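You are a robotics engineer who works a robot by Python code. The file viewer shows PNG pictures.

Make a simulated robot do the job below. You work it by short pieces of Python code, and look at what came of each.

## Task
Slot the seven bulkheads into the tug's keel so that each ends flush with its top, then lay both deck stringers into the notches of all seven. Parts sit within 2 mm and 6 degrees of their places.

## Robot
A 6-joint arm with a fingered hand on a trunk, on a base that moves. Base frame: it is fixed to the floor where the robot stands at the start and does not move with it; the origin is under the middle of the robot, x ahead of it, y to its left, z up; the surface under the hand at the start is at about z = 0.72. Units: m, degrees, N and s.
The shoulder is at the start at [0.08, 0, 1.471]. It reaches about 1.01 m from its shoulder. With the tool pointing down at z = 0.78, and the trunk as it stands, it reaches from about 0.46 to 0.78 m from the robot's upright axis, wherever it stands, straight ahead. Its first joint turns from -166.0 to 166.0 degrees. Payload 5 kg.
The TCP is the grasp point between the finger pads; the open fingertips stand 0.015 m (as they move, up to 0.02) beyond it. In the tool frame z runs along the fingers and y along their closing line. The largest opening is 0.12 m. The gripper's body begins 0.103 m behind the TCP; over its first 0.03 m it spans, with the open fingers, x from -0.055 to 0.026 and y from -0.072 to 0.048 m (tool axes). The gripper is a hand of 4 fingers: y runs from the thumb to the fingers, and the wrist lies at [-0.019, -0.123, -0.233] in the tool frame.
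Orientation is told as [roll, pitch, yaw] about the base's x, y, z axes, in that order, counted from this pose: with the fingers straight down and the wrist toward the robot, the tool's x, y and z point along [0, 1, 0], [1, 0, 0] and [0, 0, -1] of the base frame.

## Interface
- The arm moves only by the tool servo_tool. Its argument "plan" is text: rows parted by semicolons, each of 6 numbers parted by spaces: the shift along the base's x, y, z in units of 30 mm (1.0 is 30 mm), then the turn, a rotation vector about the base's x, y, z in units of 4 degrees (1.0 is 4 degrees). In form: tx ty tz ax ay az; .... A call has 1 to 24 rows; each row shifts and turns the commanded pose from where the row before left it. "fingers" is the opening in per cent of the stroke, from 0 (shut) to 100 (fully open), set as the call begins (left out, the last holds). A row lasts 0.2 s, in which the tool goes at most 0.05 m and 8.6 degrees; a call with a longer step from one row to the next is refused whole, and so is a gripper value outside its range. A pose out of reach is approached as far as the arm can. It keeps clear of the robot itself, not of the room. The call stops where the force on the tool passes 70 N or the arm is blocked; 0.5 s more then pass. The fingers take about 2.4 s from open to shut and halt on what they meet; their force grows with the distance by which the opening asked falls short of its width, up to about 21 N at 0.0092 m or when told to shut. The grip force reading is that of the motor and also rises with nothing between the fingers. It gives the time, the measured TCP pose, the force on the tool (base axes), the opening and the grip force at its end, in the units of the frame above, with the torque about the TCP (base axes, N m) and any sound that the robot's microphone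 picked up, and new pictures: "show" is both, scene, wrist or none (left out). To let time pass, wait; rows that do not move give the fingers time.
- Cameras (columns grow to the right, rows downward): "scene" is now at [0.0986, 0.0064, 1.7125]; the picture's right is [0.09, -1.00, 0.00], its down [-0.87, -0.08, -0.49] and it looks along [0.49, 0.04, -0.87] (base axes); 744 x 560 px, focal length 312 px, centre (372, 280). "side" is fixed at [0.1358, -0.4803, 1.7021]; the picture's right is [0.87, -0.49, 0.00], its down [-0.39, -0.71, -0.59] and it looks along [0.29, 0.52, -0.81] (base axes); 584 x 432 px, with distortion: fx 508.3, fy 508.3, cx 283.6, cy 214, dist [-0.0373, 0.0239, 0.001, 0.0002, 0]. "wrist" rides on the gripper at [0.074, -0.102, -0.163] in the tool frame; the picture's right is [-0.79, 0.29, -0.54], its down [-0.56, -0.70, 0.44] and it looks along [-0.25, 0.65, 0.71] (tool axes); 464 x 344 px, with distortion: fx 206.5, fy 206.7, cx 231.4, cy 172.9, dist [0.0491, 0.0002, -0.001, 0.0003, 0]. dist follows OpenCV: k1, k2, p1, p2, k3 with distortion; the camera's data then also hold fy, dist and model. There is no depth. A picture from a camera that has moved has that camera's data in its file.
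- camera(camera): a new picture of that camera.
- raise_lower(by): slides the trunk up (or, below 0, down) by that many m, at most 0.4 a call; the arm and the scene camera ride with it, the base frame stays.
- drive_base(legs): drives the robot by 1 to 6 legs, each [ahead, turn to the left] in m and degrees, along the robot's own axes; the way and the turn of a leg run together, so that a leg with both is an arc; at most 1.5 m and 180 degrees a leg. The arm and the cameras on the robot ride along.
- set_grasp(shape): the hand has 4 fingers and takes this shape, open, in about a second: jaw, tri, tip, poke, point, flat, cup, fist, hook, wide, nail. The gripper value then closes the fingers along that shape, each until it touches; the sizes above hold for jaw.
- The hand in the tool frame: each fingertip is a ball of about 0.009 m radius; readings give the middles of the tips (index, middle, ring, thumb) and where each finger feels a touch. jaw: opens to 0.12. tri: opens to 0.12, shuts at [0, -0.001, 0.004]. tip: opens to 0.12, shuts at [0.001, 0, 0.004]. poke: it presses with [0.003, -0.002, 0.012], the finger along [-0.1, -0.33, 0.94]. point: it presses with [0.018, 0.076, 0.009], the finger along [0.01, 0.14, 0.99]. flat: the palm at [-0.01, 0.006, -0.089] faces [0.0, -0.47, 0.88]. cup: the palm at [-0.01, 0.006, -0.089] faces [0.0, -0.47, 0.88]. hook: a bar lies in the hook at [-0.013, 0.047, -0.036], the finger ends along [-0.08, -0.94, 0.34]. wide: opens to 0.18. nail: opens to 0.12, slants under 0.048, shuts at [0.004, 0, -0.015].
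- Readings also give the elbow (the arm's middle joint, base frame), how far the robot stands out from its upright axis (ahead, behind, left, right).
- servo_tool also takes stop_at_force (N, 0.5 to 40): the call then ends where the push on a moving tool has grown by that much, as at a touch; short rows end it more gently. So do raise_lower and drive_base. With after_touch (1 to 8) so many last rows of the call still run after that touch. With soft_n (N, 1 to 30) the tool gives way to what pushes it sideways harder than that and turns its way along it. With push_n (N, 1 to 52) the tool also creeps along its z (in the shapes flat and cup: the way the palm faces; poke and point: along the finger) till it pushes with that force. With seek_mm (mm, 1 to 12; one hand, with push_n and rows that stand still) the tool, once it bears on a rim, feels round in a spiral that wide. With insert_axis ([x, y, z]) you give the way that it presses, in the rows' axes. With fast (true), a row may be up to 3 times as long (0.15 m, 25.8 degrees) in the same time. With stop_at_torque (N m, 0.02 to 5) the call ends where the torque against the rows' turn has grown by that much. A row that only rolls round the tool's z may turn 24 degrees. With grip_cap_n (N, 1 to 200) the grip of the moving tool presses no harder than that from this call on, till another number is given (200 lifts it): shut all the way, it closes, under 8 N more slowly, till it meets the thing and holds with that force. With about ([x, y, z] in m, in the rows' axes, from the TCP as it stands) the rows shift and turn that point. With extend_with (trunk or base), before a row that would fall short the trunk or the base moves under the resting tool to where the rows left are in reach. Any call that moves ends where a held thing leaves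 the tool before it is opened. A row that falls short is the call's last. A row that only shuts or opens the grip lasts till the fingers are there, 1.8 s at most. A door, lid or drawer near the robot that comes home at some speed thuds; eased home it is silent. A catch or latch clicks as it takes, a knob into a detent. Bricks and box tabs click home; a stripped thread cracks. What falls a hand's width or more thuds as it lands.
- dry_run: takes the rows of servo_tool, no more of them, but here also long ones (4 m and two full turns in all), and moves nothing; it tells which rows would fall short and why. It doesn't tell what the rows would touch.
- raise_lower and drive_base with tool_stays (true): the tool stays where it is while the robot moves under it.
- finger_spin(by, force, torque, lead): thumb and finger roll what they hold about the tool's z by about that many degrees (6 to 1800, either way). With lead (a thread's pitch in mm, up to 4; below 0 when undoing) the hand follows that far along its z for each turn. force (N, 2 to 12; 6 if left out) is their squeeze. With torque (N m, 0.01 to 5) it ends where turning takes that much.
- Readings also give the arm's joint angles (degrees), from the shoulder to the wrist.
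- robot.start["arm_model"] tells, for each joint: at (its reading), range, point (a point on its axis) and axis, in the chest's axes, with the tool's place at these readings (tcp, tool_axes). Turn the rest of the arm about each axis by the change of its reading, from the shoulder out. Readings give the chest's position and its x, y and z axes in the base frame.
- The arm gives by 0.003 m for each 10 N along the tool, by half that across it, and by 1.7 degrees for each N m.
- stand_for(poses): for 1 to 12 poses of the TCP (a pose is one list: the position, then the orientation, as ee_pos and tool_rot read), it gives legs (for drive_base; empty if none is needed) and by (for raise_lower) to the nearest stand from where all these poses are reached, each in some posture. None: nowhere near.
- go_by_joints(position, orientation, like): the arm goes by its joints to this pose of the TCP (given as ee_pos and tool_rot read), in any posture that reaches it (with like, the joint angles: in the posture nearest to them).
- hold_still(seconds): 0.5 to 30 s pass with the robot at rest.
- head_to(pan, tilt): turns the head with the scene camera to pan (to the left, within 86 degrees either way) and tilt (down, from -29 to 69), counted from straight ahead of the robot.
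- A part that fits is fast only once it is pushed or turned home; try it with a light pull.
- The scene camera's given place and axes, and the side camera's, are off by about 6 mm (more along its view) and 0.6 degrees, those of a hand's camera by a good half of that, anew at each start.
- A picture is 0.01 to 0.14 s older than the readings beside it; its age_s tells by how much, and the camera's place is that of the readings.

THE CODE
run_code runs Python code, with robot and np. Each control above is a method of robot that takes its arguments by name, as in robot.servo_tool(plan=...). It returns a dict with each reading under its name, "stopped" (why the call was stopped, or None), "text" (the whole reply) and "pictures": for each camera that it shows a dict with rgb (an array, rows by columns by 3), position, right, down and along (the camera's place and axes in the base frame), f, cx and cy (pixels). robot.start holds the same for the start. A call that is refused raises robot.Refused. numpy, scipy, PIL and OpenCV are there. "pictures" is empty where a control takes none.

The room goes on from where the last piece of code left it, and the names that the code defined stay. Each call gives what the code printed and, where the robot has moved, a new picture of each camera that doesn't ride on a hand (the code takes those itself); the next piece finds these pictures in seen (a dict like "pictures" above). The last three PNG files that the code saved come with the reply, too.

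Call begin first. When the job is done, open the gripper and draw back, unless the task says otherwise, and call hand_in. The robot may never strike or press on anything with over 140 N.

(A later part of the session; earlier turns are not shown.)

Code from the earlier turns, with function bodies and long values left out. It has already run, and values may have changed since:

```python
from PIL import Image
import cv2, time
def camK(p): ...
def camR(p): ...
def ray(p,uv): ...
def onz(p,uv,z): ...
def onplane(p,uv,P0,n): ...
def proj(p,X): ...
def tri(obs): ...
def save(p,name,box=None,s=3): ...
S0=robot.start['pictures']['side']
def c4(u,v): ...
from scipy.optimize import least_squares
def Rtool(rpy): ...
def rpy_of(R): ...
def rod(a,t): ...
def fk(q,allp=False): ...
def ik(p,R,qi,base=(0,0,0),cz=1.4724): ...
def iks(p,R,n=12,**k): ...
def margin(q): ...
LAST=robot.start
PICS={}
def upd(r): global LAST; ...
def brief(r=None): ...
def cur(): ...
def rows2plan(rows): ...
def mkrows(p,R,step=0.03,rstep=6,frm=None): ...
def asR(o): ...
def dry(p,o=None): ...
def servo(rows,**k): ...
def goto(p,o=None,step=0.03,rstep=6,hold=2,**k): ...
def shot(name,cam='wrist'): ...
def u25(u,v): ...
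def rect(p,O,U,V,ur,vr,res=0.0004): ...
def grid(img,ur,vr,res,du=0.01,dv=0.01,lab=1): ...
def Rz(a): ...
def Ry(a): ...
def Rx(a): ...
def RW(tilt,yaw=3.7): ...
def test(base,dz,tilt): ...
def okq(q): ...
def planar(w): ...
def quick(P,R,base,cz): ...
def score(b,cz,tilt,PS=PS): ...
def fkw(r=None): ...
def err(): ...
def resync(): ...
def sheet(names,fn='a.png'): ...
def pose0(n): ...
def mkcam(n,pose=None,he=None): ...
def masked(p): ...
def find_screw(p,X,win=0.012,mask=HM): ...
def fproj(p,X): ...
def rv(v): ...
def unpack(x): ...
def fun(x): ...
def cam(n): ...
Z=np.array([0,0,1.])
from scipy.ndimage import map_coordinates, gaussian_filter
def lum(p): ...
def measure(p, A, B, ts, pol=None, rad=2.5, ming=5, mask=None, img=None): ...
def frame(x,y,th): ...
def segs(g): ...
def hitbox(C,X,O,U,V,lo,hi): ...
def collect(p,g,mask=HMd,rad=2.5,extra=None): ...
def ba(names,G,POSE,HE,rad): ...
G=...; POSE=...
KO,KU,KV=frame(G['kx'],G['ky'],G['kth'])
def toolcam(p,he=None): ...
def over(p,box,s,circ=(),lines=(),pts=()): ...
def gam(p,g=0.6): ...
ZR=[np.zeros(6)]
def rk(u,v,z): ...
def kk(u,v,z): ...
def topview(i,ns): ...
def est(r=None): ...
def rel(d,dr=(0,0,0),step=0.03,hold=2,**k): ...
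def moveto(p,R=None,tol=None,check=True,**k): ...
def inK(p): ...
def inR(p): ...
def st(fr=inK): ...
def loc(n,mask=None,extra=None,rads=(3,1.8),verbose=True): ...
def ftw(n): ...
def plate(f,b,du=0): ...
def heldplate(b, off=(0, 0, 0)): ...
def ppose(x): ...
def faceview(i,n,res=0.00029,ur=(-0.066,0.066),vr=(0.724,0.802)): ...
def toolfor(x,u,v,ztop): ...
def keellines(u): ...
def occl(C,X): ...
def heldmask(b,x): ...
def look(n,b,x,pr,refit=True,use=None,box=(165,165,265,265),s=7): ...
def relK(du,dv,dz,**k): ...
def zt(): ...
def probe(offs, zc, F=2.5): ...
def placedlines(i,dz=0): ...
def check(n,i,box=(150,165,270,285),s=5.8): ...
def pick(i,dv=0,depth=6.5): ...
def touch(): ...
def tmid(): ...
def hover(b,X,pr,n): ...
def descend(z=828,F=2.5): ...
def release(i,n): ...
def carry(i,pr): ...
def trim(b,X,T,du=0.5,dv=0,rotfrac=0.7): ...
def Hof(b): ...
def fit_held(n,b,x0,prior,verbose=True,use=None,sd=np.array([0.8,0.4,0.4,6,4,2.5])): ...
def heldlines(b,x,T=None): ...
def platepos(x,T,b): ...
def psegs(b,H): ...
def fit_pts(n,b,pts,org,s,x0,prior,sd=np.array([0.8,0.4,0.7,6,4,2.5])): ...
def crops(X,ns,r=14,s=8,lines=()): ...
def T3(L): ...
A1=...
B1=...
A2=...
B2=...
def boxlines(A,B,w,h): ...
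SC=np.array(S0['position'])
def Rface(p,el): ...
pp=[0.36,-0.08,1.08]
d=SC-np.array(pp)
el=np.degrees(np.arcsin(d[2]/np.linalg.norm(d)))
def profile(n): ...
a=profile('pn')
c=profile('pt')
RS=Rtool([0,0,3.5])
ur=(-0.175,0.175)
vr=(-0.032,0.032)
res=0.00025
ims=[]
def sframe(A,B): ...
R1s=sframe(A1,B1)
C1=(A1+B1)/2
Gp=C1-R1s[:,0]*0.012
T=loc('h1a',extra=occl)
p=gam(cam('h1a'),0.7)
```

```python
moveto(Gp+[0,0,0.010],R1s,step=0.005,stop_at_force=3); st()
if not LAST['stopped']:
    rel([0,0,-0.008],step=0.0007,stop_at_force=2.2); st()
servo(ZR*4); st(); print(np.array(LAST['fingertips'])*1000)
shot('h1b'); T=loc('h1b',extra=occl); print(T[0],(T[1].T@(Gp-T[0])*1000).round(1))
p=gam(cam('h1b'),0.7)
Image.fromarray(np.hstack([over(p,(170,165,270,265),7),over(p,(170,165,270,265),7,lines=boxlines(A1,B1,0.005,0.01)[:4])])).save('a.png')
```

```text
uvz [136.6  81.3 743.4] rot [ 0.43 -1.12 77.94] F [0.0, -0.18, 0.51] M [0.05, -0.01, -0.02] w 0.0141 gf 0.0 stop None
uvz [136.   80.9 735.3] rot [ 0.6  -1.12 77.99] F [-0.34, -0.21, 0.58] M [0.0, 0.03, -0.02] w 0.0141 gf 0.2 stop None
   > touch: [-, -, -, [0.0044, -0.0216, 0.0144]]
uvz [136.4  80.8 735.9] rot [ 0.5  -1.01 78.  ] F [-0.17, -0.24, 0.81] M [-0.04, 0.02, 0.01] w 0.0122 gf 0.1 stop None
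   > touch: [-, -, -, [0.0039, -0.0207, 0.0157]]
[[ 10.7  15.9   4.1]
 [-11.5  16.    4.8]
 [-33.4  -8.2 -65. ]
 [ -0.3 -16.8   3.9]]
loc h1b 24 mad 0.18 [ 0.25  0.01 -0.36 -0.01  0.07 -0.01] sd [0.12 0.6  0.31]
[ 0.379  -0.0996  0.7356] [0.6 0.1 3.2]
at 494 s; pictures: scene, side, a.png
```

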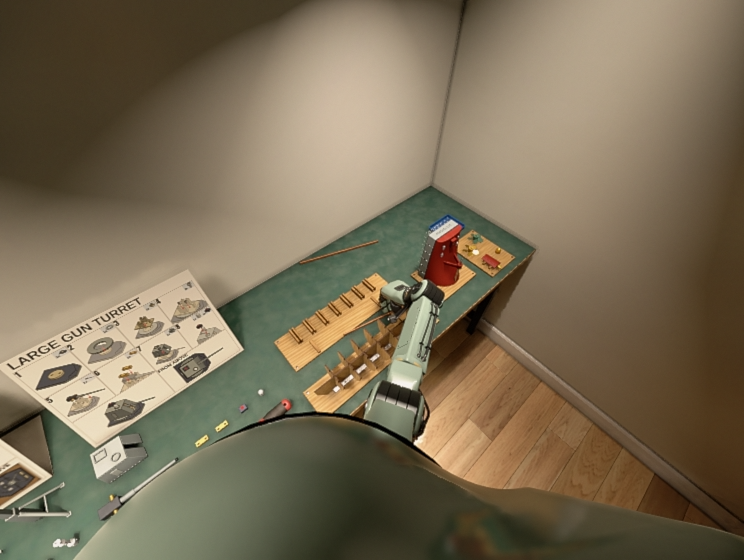

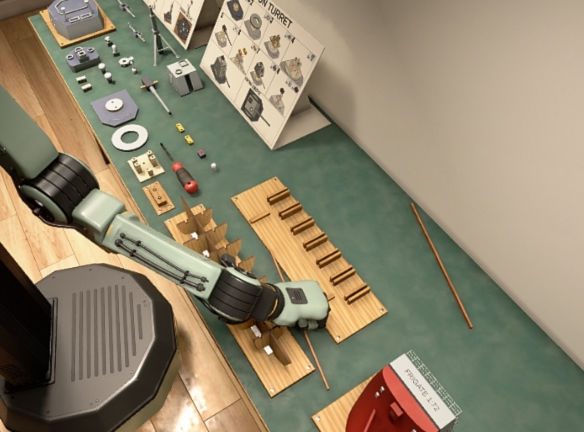

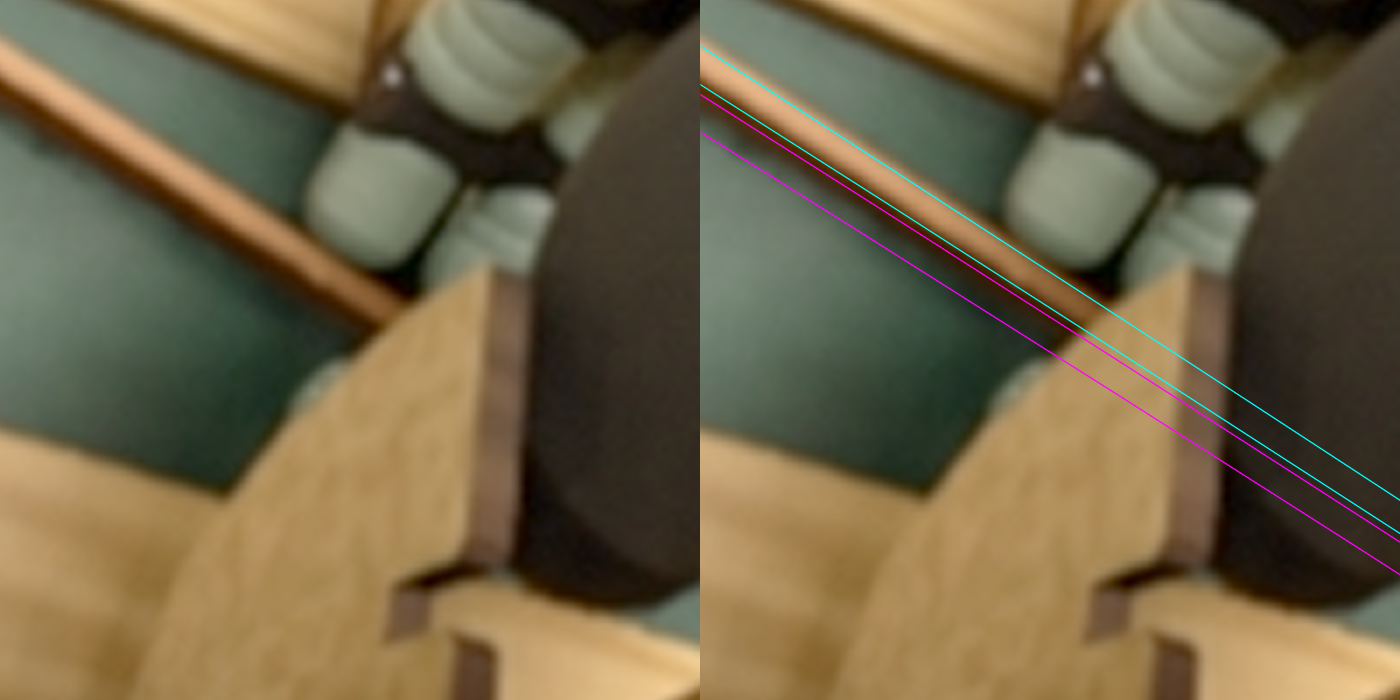

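```python
servo(ZR*4,fingers=7); st()
servo(ZR*8,fingers=0,grip_cap_n=9); st(); print(np.array(LAST['fingertips'])*1000)
shot('h1c')
rel([0,0,0.004],step=0.001,hold=4); st(); shot('h1d')
def strips(ns,name='a.png',s=3):
    Image.fromarray(np.vstack([over(toolcam(gam(PICS[n],0.75)),(0,60,464,300),s) for n in ns])).save(name)
strips(['h1c','h1d'])
```

```text
uvz [136.   81.1 734. ] rot [ 0.57 -1.07 78.03] F [-0.02, -0.31, 0.39] M [-0.01, 0.01, -0.03] w 0.0073 gf 2.9 stop None
   > touch: [[0.0108, 0.0043, 0.0028], [-0.0113, 0.0042, 0.0031], -, [0.0001, 0.0, 0.0025]]
uvz [136.   81.1 734.1] rot [ 0.57 -1.07 78.02] F [0.13, 0.07, 0.11] M [-0.01, -0.01, -0.02] w 0.0046 gf 9.2 stop None
   > touch: [[0.0107, 0.0032, 0.0041], [-0.012, 0.0045, 0.0041], -, [0.0008, 0.0003, 0.0033]]
[[ 11.7  11.3   3.7]
 [-11.   11.4   4.1]
 [-33.3  -5.4 -77.1]
 [  0.8  -7.6   3. ]]
uvz [136.6  81.  737.9] rot [ 0.57 -1.06 78.04] F [0.32, -0.3, -0.09] M [-0.01, 0.02, 0.03] w 0.0046 gf 8.7 stop None
   > touch: [[0.0108, 0.0039, 0.0046], [-0.0119, 0.0035, 0.0038], -, [0.0004, -0.0001, 0.0025]]
at 499 s; pictures: scene, side, a.png
```

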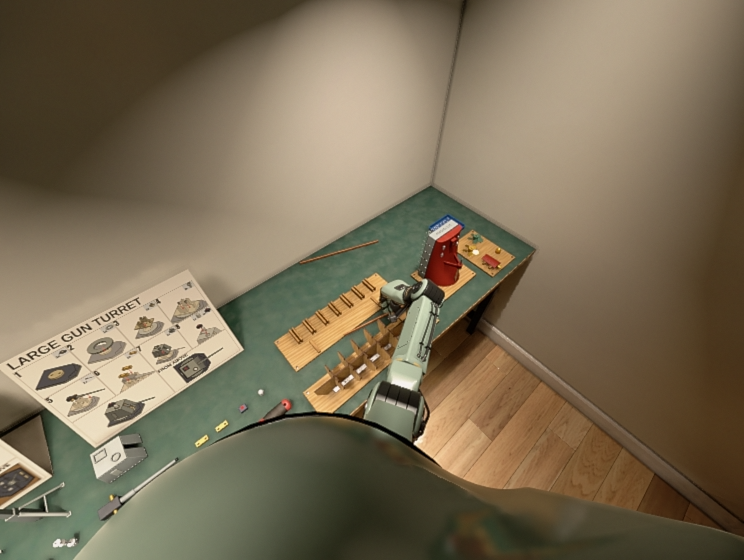

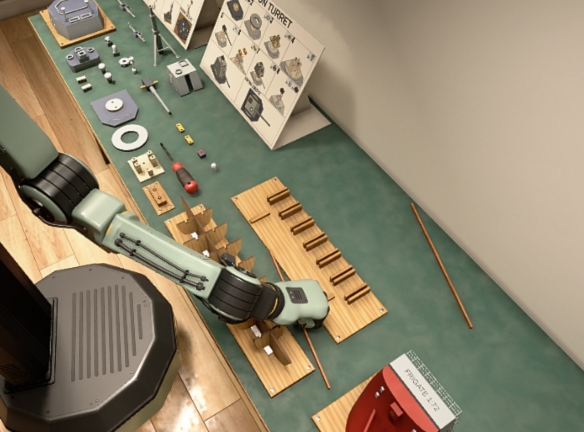

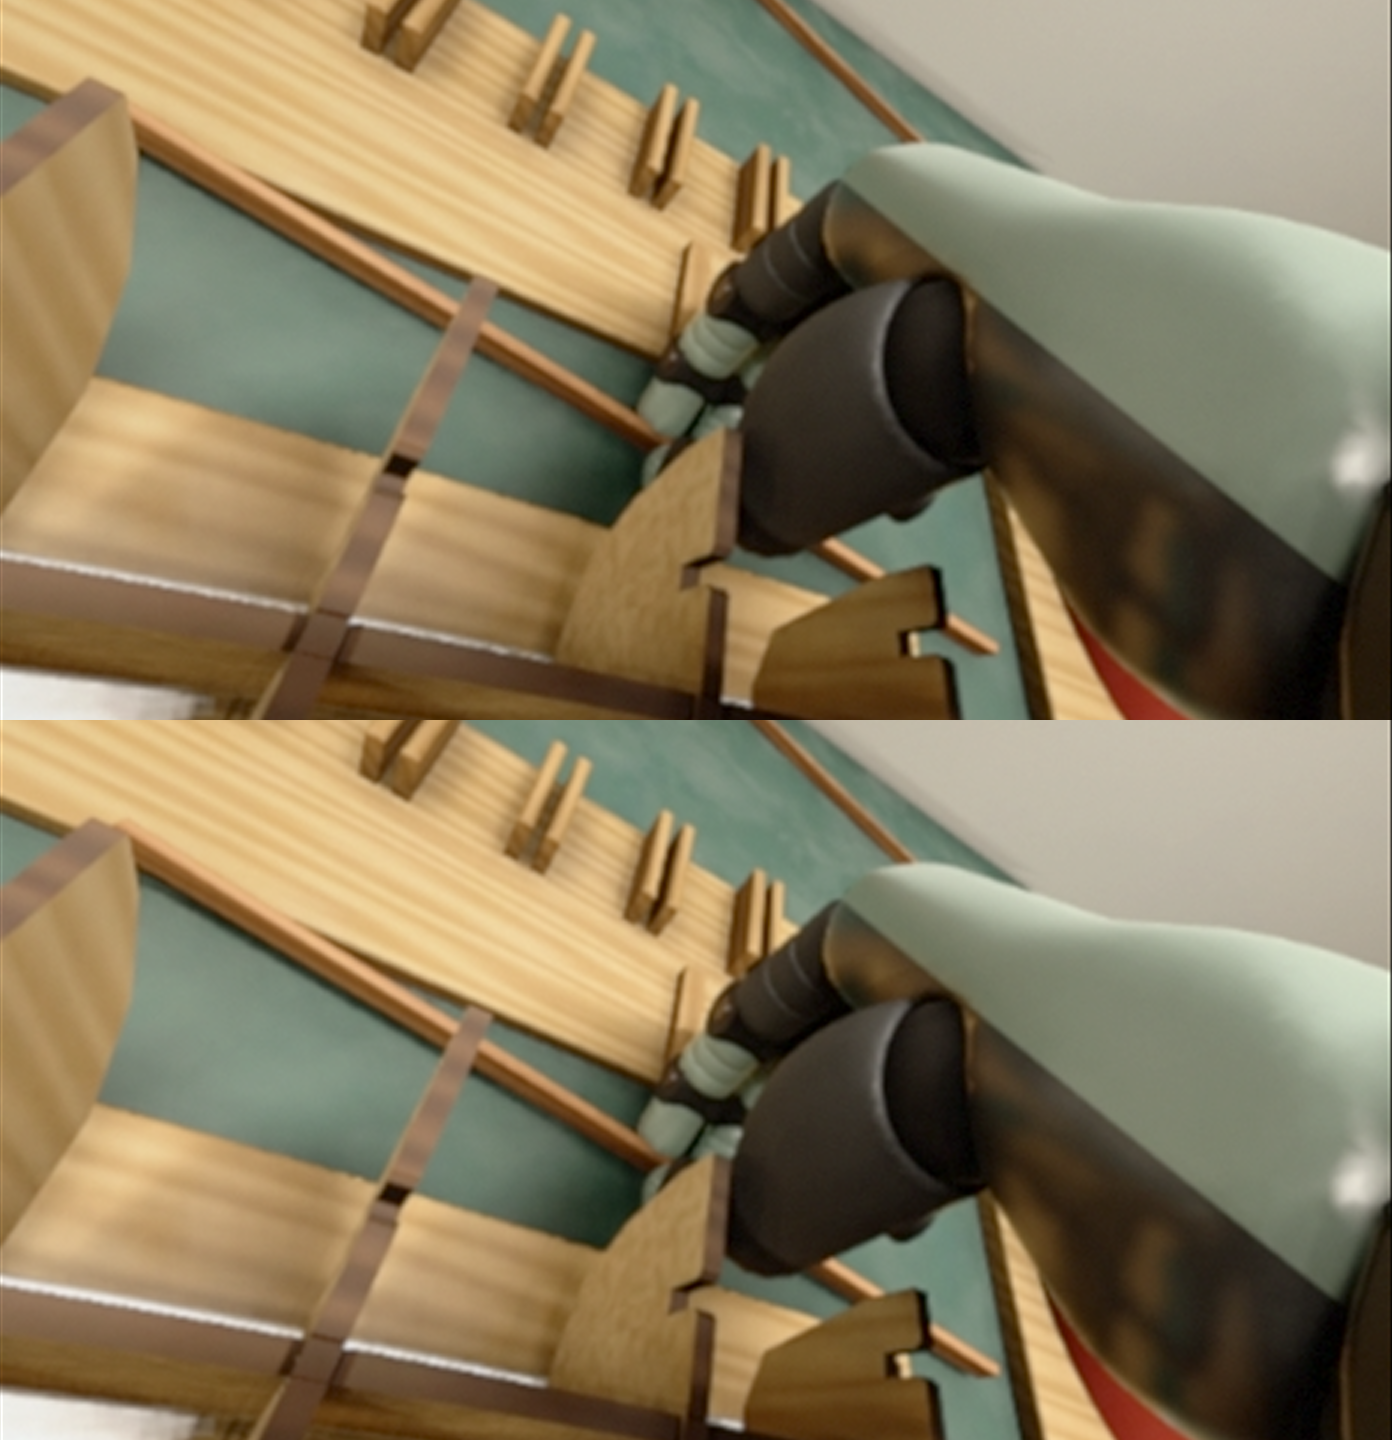

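```python
rel([0,0,0.015],step=0.004); st(); shot('h1e')
rel([0,0,0.085],step=0.012,hold=4); st(); shot('h1f')
def slines(x,L=0.332,w=0.0045,h=0.010,T=None):
    t,R=spose(x)
    if T is not None: t,R=T[0]+T[1]@t,T[1]@R
    F=lambda P:t+np.array(P,float)@R.T
    out=[(F([(-L/2,s*w/2,-h/2),(L/2,s*w/2,-h/2)]),(0,255,255)) for s in(-1,1)]+[(F([(-L/2,-w/2,h/2),(L/2,-w/2,h/2)]),(255,0,255))]
    return out+[(F([(e*L/2,w/2,-h/2),(e*L/2,-w/2,-h/2),(e*L/2,-w/2,h/2)]),(0,255,255)) for e in(-1,1)]
def spose(x):  # centre of the section in the tool frame; x=[axial, y, z at the pinch, yaw, pitch, roll]
    R=Rz(x[3])@Ry(x[4])@Rx(x[5]); return np.array([0,x[1],x[2]])/1000+R[:,0]*x[0]/1000,R
XS=np.array([12,2,7,0,0,0.])
p=toolcam(gam(PICS['h1f'],0.75))
Image.fromarray(np.vstack([over(p,(0,60,464,300),3),over(p,(0,60,464,300),3,lines=slines(XS))])).save('a.png')
Image.fromarray(np.hstack([over(toolcam(gam(PICS[n],0.75)),(130,150,230,230),7) for n in ('h1b','h1f')])).save('b.png')
```

```text
uvz [135.9  80.9 753.6] rot [ 0.88 -0.9  77.97] F [-0.17, 0.29, 0.4] M [0.01, 0.02, 0.0] w 0.0046 gf 9.1 stop None
   > touch: [[0.0111, 0.0036, 0.0049], [-0.0117, 0.0032, 0.0043], -, [0.0014, -0.0005, 0.0022]]
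uvz [136.1  81.3 837.6] rot [ 1.03 -0.97 77.91] F [-0.02, -0.17, 0.15] M [-0.02, -0.01, 0.04] w 0.0046 gf 9.4 stop None
   > touch: [[0.0108, 0.0038, 0.0036], [-0.0119, 0.0034, 0.0038], -, [0.0003, -0.0004, 0.003]]
at 502 s; pictures: scene, side, a.png, b.png
```

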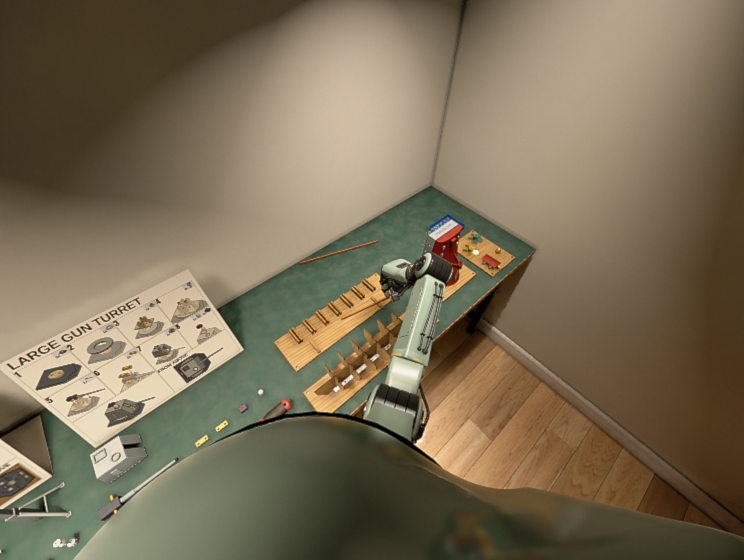

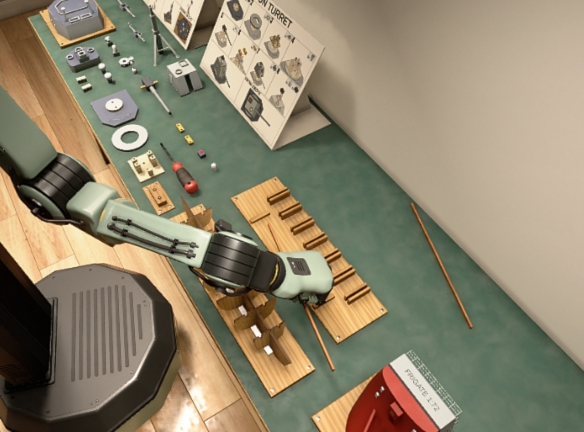

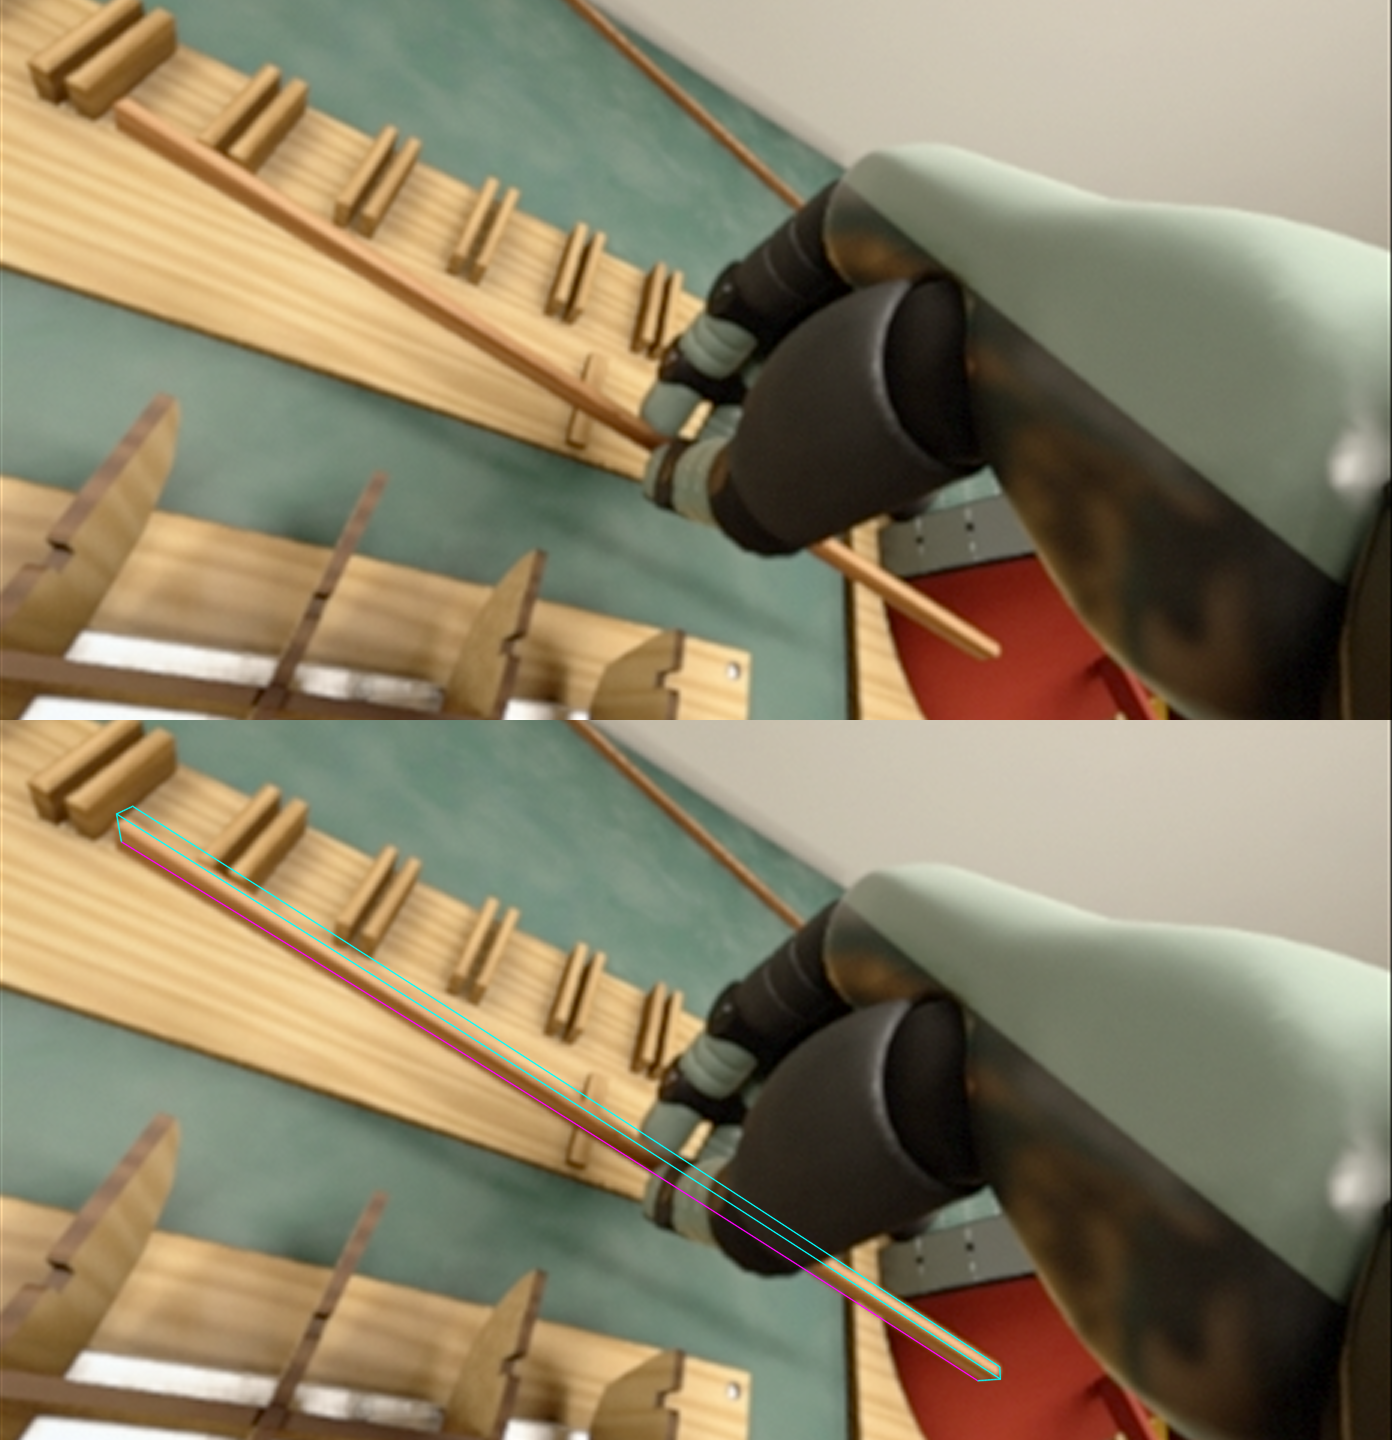

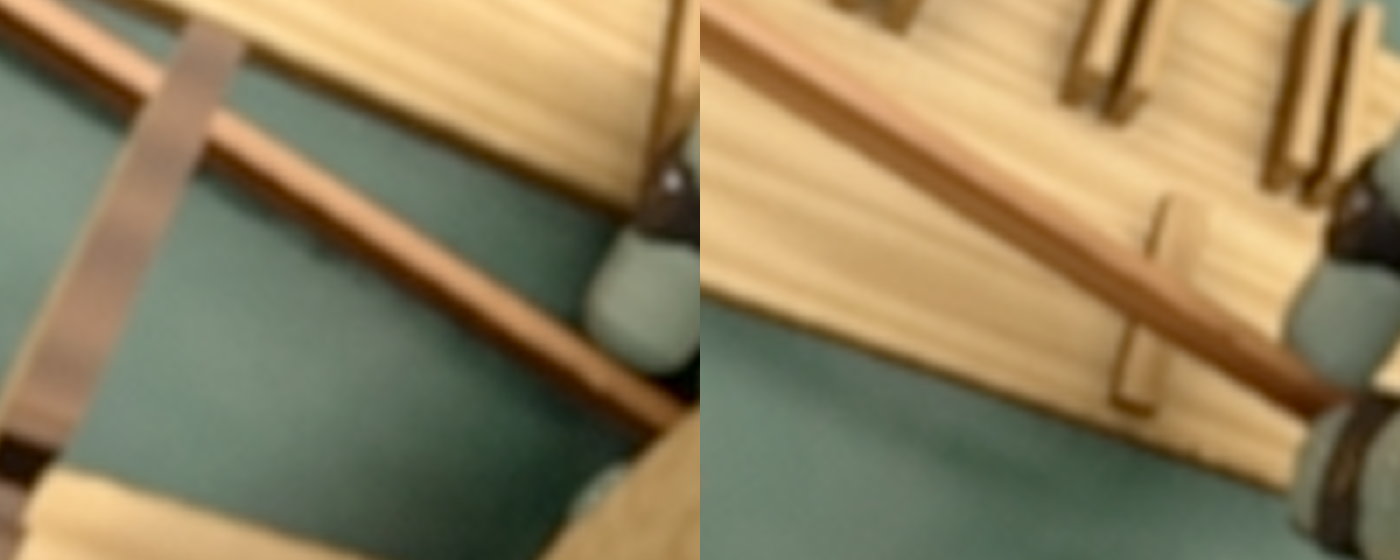

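```python
rel([0,0,0.012],hold=0)
moveto(kk(12,20,848),RS,step=0.015,rstep=3) if False else moveto(kk(12,20,848),RS,step=0.015)
servo(ZR*3); st(); shot('h1g'); 
def sprofile(n,x,a0,a1,L=0.332):
    # mean cross profile in the stringer's top plane
    p=toolcam(PICS[n]); t,R=spose(x); O=t-R[:,2]*0.005
    im=rect(p,O,R[:,0],R[:,1],(a0,a1),(-0.016,0.010),0.0002).astype(float); return im
p=toolcam(gam(PICS['h1g'],0.75))
Image.fromarray(over(p,(0,60,464,300),3)).save('a.png')
ims=[cv2.resize(sprofile(n,XS,-0.18,0.18),(1400,260),interpolation=cv2.INTER_AREA).clip(0,255).astype(np.uint8) for n in('h1a','h1b','h1c','h1d','h1g')[1:]]
Image.fromarray(np.vstack(ims)).save('b.png')
```

```text
uvz [ 11.9  20.1 848.8] rot [-0.01  0.27 89.91] F [0.2, 0.09, 0.05] M [-0.01, 0.0, 0.05] w 0.0046 gf 9.0 stop None
   > touch: [[0.0107, 0.0041, 0.0034], [-0.0116, 0.0038, 0.0041], -, [0.0015, 0.0005, 0.0024]]
at 506 s; pictures: scene, side, a.png, b.png
```

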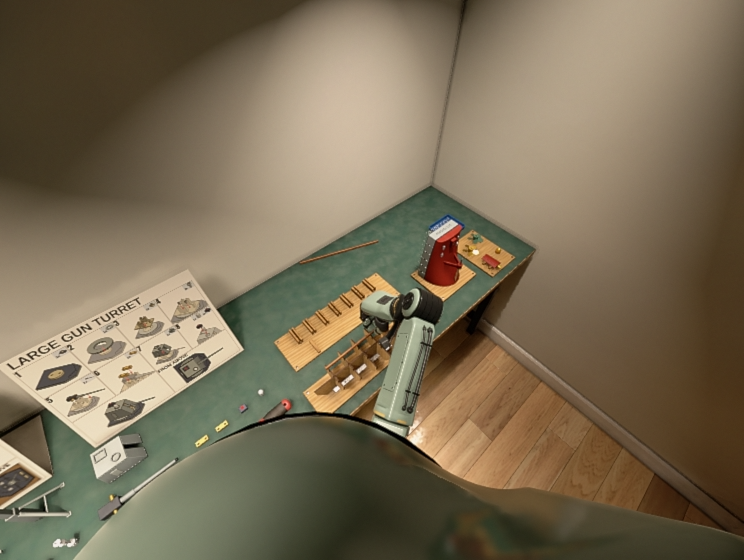

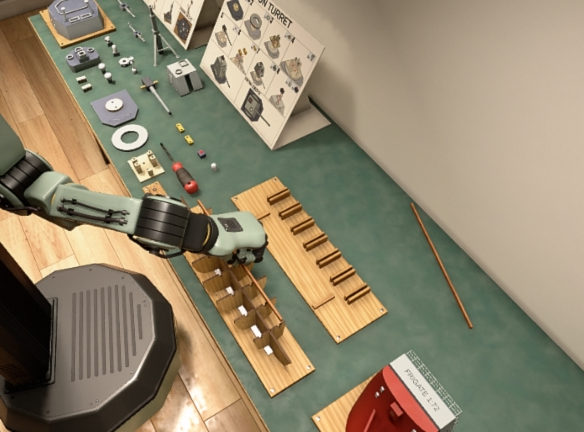

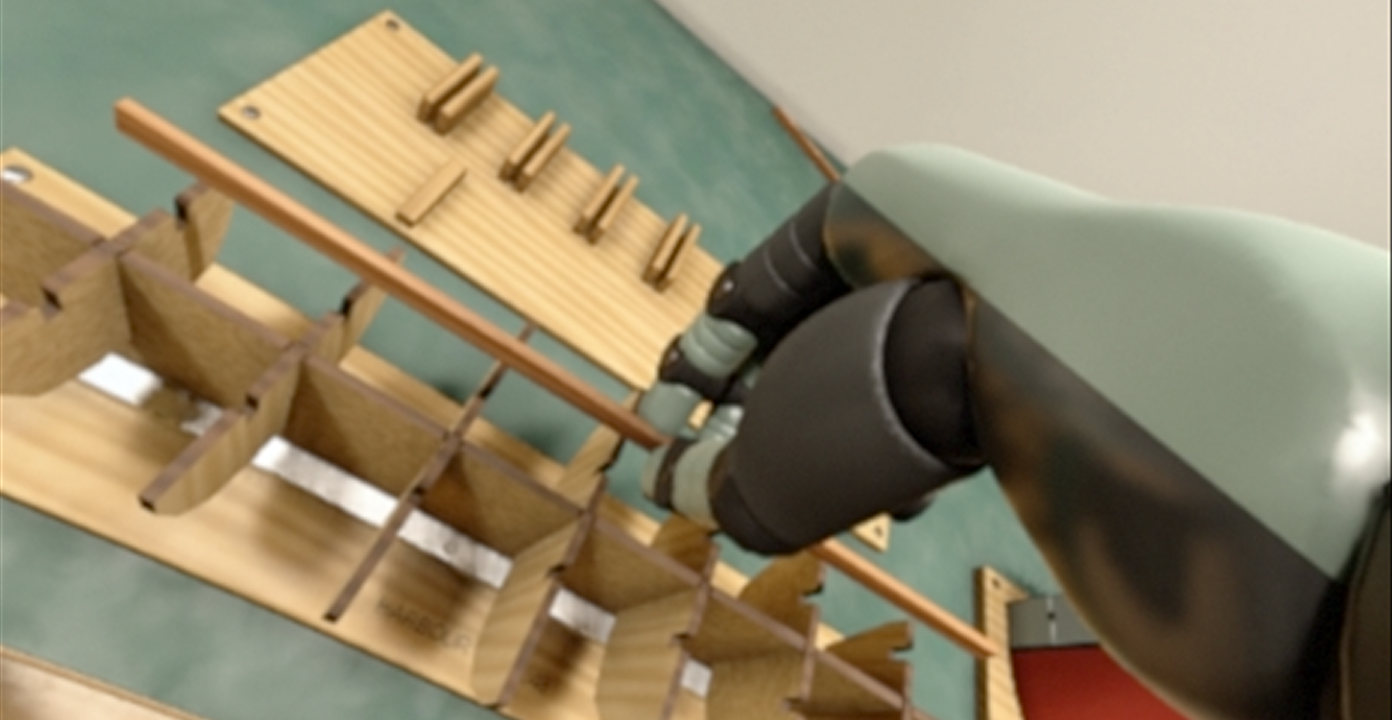

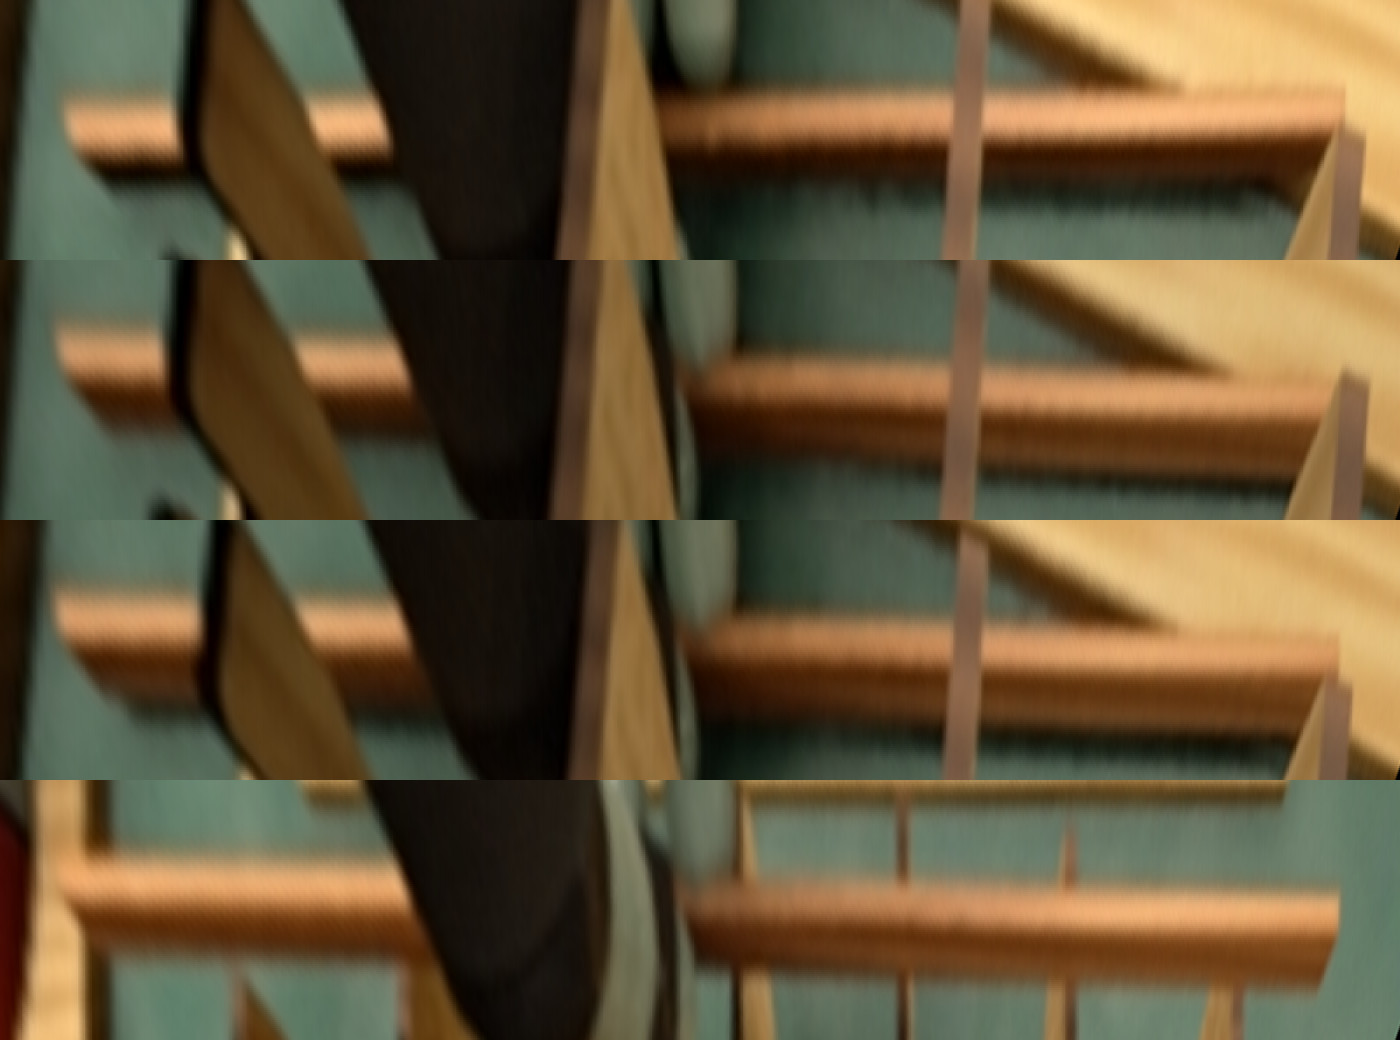

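```python
import io
def cross(p,A,B,f0,f1,r=0.014):
    R=sframe(A,B); L=np.linalg.norm(A-B)
    im=rect(p,B,R[:,0],R[:,1],(f0*L,f1*L),(-r,r),0.0002).astype(float); d=p['position']-(A+B)/2
    return im.mean(1)[::-1],(d@R[:,1])/(-d@R[:,2])
out=[]
for n,A,B,f0,f1 in [('r9',A1,B1,.45,.7),('r10',A1,B1,.5,.75),('s0',A1,B1,.3,.5),('s3',A1,B1,.6,.75),('t6',A1,B1,.5,.7),('t7',A1,B1,.5,.7),('k5',A1,B1,.5,.7),('h1b',A1,B1,.57,.68),('r0',A2,B2,.75,.95),('r2',A2,B2,.75,.95)]:
    pr_,sl=cross(cam(n),A,B,f0,f1); y=np.arange(len(pr_))*0.2-14; Lm=pr_@[.299,.587,.114]; g=np.gradient(gaussian_filter(Lm,1.5))
    from scipy.signal import find_peaks
    pk,_=find_peaks(np.abs(g),height=0.6); c=(pr_[:,0]-pr_[:,1])/(pr_[:,0]+pr_[:,1]); c0=np.median(np.r_[c[:15],c[-15:]]); m=y[c>(c0+np.percentile(c,85))/2]
    print(n,'slope %.2f'%sl,[(round(y[k],1),round(g[k],1)) for k in pk],'chroma',m.min().round(1),m.max().round(1))
for n in ('h1f','h1g'):
    t,R=spose(XS); p=toolcam(PICS[n])
    for f0,f1 in((.62,.7),(.78,.85),(.9,.97),(.08,.2)):
        O=t-R[:,2]*0.005; im=rect(p,O,R[:,0],R[:,1],((f0-.5)*.332,(f1-.5)*.332),(-0.014,0.014),0.0002).astype(float).mean(1)[::-1]; g=np.gradient(gaussian_filter(im@[.299,.587,.114],1.5)); pk,_=find_peaks(np.abs(g),height=0.6)
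        c=(im[:,0]-im[:,1])/(im[:,0]+im[:,1]); c0=np.median(np.r_[c[:15],c[-15:]]); m=y[c>(c0+np.percentile(c,85))/2]
        print(n,f0,[(round(y[k],1),round(g[k],1)) for k in pk],'chroma',m.min().round(1),m.max().round(1))
ims=[]
for n,u in (('h1b',154),('h1b',102),('h1c',154),('h1a',154)):
    if n not in POSE: loc(n,extra=occl)
    ur=(0.008,0.036); vr=(0.792,0.816); ims.append(grid(rect(gam(cam(n),.75),kk(u,0,0),KV,Z,ur,vr,0.00008),ur,vr,0.00008,0.002,0.002,2))
Image.fromarray(np.hstack(ims)).save('a.png')
```

```text
r9 slope -0.13 [(np.float64(-5.4), np.float64(-0.7)), (np.float64(-1.8), np.float64(6.1)), (np.float64(2.0), np.float64(-5.8)), (np.float64(5.6), np.float64(0.6))] chroma -3.8 3.8
r10 slope -0.19 [(np.float64(-5.2), np.float64(-0.7)), (np.float64(-1.8), np.float64(6.1)), (np.float64(2.2), np.float64(-4.8))] chroma -4.2 3.8
s0 slope 0.04 [(np.float64(-2.2), np.float64(3.7)), (np.float64(1.8), np.float64(-4.3)), (np.float64(7.0), np.float64(1.3)), (np.float64(11.0), np.float64(0.7)), (np.float64(13.0), np.float64(0.8))] chroma -3.8 3.8
s3 slope 0.20 [(np.float64(-2.2), np.float64(3.1)), (np.float64(2.0), np.float64(-6.3)), (np.float64(4.8), np.float64(2.2))] chroma -3.6 4.8
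t6 slope -0.20 [(np.float64(-7.0), np.float64(-0.6)), (np.float64(-4.0), np.float64(-1.3)), (np.float64(-1.6), np.float64(9.1)), (np.float64(2.0), np.float64(-7.4)), (np.float64(4.8), np.float64(0.7))] chroma -3.6 3.4
t7 slope -0.21 [(np.float64(-3.8), np.float64(-1.1)), (np.float64(-1.4), np.float64(7.3)), (np.float64(2.2), np.float64(-6.0))] chroma -3.4 3.6
k5 slope -0.63 [(np.float64(-6.4), np.float64(-2.8)), (np.float64(-2.2), np.float64(7.7)), (np.float64(3.2), np.float64(-3.7)), (np.float64(12.6), np.float64(-0.7))] chroma -6.0 4.4
h1b slope -0.65 [(np.float64(-8.6), np.float64(-2.7)), (np.float64(-6.4), np.float64(-2.1)), (np.float64(-1.6), np.float64(10.4)), (np.float64(2.8), np.float64(-6.6)), (np.float64(13.2), np.float64(-1.3))] chroma -6.0 3.6
r0 slope -1.04 [(np.float64(-13.2), np.float64(-0.8)), (np.float64(-3.8), np.float64(4.5)), (np.float64(1.0), np.float64(-3.2))] chroma -12.0 1.4
r2 slope -1.05 [(np.float64(-12.8), np.float64(-0.9)), (np.float64(-3.2), np.float64(5.2)), (np.float64(1.4), np.float64(-3.7))] chroma -11.6 2.2
h1f 0.62 [(np.float64(-12.6), np.float64(0.7)), (np.float64(-10.0), np.float64(-8.9)), (np.float64(-6.6), np.float64(-1.5)), (np.float64(-4.4), np.float64(7.6)), (np.float64(-0.6), np.float64(4.4)), (np.float64(2.2), np.float64(-1.1)), (np.float64(6.0), np.float64(0.9)), (np.float64(9.8), np.float64(-0.9)), (np.float64(13.2), np.float64(-2.8))] chroma -9.8 -2.2
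h1f 0.78 [(np.float64(-10.6), np.float64(-10.5)), (np.float64(-5.2), np.float64(10.0)), (np.float64(-2.0), np.float64(-3.1)), (np.float64(1.2), np.float64(-2.3)), (np.float64(7.6), np.float64(0.8))] chroma -10.2 -4.8
h1f 0.9 [(np.float64(-11.0), np.float64(-10.8)), (np.float64(-5.2), np.float64(8.2)), (np.float64(-1.6), np.float64(-7.1)), (np.float64(1.0), np.float64(1.7)), (np.float64(4.4), np.float64(-0.7))] chroma -10.6 -5.2
h1f 0.08 [(np.float64(-11.0), np.float64(-0.6)), (np.float64(-8.6), np.float64(2.0)), (np.float64(-2.6), np.float64(8.7)), (np.float64(2.0), np.float64(-10.9))] chroma -14.0 5.2
h1g 0.62 [(np.float64(-10.2), np.float64(-3.5)), (np.float64(-6.8), np.float64(-1.5)), (np.float64(-4.4), np.float64(7.9)), (np.float64(-0.4), np.float64(-3.3)), (np.float64(7.0), np.float64(-3.9)), (np.float64(9.6), np.float64(10.0))] chroma -9.6 -1.6
h1g 0.78 [(np.float64(-10.8), np.float64(-3.6)), (np.float64(-8.8), np.float64(-1.5)), (np.float64(-5.0), np.float64(10.9)), (np.float64(-1.4), np.float64(-5.7)), (np.float64(7.2), np.float64(-4.4)), (np.float64(9.8), np.float64(10.4)), (np.float64(12.6), np.float64(-1.9))] chroma -10.2 9.6
h1g 0.9 [(np.float64(-11.0), np.float64(-3.9)), (np.float64(-5.2), np.float64(9.1)), (np.float64(-1.6), np.float64(-6.9)), (np.float64(7.4), np.float64(-3.7)), (np.float64(9.8), np.float64(10.4)), (np.float64(12.6), np.float64(-1.6))] chroma -10.6 -3.6
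h1g 0.08 [(np.float64(-12.2), np.float64(0.6)), (np.float64(-7.8), np.float64(-4.6)), (np.float64(-2.6), np.float64(8.8)), (np.float64(1.4), np.float64(-4.9)), (np.float64(10.2), np.float64(1.1))] chroma -7.8 1.8
loc h1c 26 mad 0.21 [ 0.07  0.    0.08 -0.01  0.08 -0.01] sd [0.12 0.6  0.3 ]
at 506 s; pictures: a.png
```

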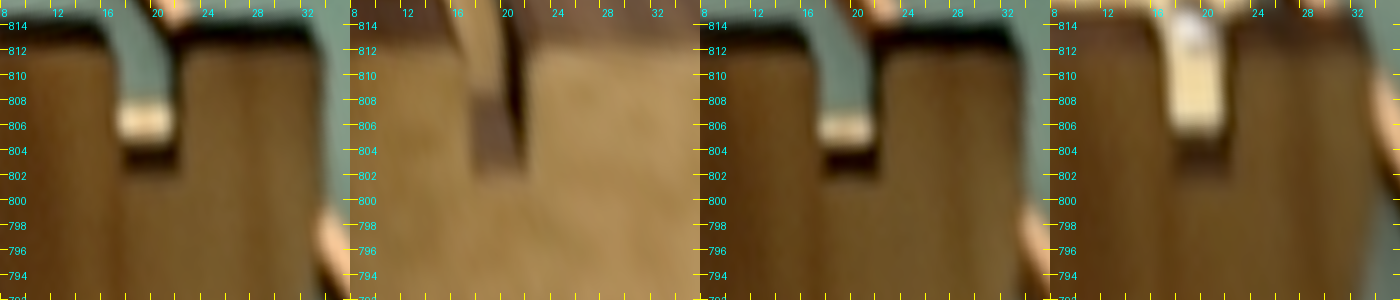

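```python
def sidecam(p,x):
    q=dict(p); R=camR(S0)@rv(x[3:]); q['right'],q['down'],q['along']=R; q['position']=np.array(S0['position'])+x[:3]/1000; return q
S=segs(G); lum(S0)
pk=[((-240,-50,730.6),c4(98,287)),((-240,50,730.6),c4(247,215)),((240,50,730.6),c4(698,878)),((240,-50,730.6),c4(527,988))]
Xp=np.array([kk(*a) for a,_ in pk]+[rk(-220,-65,726.6),rk(-220,65,726.6),rk(220,65,726.6),rk(220,-65,726.6)]); Up=np.array([u for _,u in pk]+[c4(363,190),c4(545,106),c4(990,647),c4(792,772)])
xs=least_squares(lambda x:np.r_[(fproj(sidecam(S0,x),Xp)-Up).ravel()/0.7,x[:3]/8,x[3:]/0.8],np.zeros(6)).x; print(xs)
for rad in (2.0,1.4):
    ms=collect(sidecam(S0,xs),G,mask=None,rad=rad)
    Xm=np.array([S[m[0]][0]+(S[m[0]][1]-S[m[0]][0])*m[1] for m in ms]); uv=np.array([m[2] for m in ms]); nn=np.array([m[3] for m in ms])
    s=least_squares(lambda x:np.r_[((fproj(sidecam(S0,x),Xm)-uv)*nn).sum(1)/0.2,x[:3]/8,x[3:]/0.8],xs,loss='soft_l1'); xs=s.x
    print(len(ms),xs.round(2),np.median(np.abs(s.fun[:-6]))*.2,{k:round(float(np.median([r*.2 for r,m in zip(s.fun,ms) if m[0][:2]==k])),2) for k in set(m[0][:2] for m in ms)})
SW,SH,SL=0.004,0.009,0.332
def slines(x,T=None):
    t,R=spose(x); L,w,h=SL,SW,SH
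    if T is not None: t,R=T[0]+T[1]@t,T[1]@R
    F=lambda P:t+np.array(P,float)@R.T
    out=[(F([(-L/2,s*w/2,-h/2),(L/2,s*w/2,-h/2)]),(0,255,255)) for s in(-1,1)]+[(F([(-L/2,-w/2,h/2),(L/2,-w/2,h/2)]),(255,0,255))]
    return out+[(F([(e*L/2,w/2,-h/2),(e*L/2,-w/2,-h/2),(e*L/2,-w/2,h/2)]),(0,255,255)) for e in(-1,1)]
def sedge(p,t,R,rad=2.0,spans=((0.035,0.16),(-0.16,-0.09)),m=(30,14)):
    P=[];UV=[];NN=[]
    for (a0,a1),mm in zip(spans,m):
        A=np.array([a0,-SW/2,-SH/2]);B=np.array([a1,-SW/2,-SH/2])
        for q in measure(p,t+R@A,t+R@B,(np.arange(mm)+.5)/mm,pol=R[:,1],rad=rad,ming=8): P.append(A+(B-A)*q[0]);UV.append(q[1]);NN.append(q[2])
    return np.array(P),np.array(UV),np.array(NN)
def sfit(n,x0,free=(1,3),verbose=True,spans=((0.02,0.16),(-0.16,-0.09))):
    lum(PICS[n]); p=toolcam(PICS[n]); x=np.array(x0,float); free=list(free)
    for rad in (3,1.8):
        P,UV,NN=sedge(p,*spose(x),rad=rad,spans=spans)
        def f(z):
            y=x.copy(); y[free]=z; t,R=spose(y); return ((fproj(p,t+P@R.T)-UV)*NN).sum(1)/0.2
        s=least_squares(f,x[free],loss='soft_l1'); x[free]=s.x
    if verbose: print('sfit',n,x.round(2),'n',(P[:,0]>0).sum(),(P[:,0]<0).sum(),'mad %.2f'%(np.median(np.abs(s.fun))*.2))
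    return x
XS=np.array([12,0.2,6.5,-0.5,0,7.])
for n in ('h1c','h1d','h1e','h1f','h1g'): x=sfit(n,XS)
XS=x
T=loc('h1g',extra=occl); sp=sidecam(shot('h1gs','side'),xs)
Image.fromarray(np.hstack([over(gam(sp,.8),(185,190,295,340),6),over(gam(sp,.8),(185,190,295,340),6,lines=slines(XS,T))])).save('a.png')
Image.fromarray(np.hstack([over(toolcam(gam(PICS['h1g'],.8)),bx,14,lines=slines(XS)) for bx in((25,80,75,120),(295,250,345,290))])).save('b.png')
```

```text
[ 0.7168  5.8384 -1.2373 -0.1249  0.0288 -0.0126]
193 [ 0.56  3.97 -2.76 -0.24  0.03  0.02] 0.080206280207572 {('kb', -1): -0.05, ('bare', -1): 0.01, ('bar', -1): -0.0, ('kb', 1): -0.09, ('re', -1): -0.07, ('re', 1): 0.05, ('rb', -1): -0.09, ('rb', 1): -0.16, ('ke', -1): 0.05, ('top', 1): -0.01, ('ke', 1): -0.03}
192 [ 0.51  3.85 -2.93 -0.24  0.04  0.02] 0.07792527611926521 {('kb', -1): -0.04, ('bare', -1): 0.01, ('bar', -1): 0.01, ('kb', 1): -0.09, ('re', -1): -0.06, ('re', 1): 0.05, ('rb', -1): -0.09, ('rb', 1): -0.18, ('ke', -1): 0.06, ('top', 1): -0.01, ('ke', 1): -0.04}
sfit h1c [12.   -0.19  6.5  -0.81  0.    7.  ] n 29 8 mad 0.14
sfit h1d [12.   -0.21  6.5  -0.64  0.    7.  ] n 29 9 mad 0.14
sfit h1e [12.   -0.25  6.5  -0.62  0.    7.  ] n 30 14 mad 0.10
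sfit h1f [12.   -0.23  6.5  -0.6   0.    7.  ] n 30 14 mad 0.09
sfit h1g [12.   -0.24  6.5  -0.59  0.    7.  ] n 30 14 mad 0.09
loc h1g 70 mad 0.11 [-0.18  1.39  0.1   0.   -0.03  0.05] sd [0.13 0.31 0.29]
at 506 s; pictures: a.png, b.png
```

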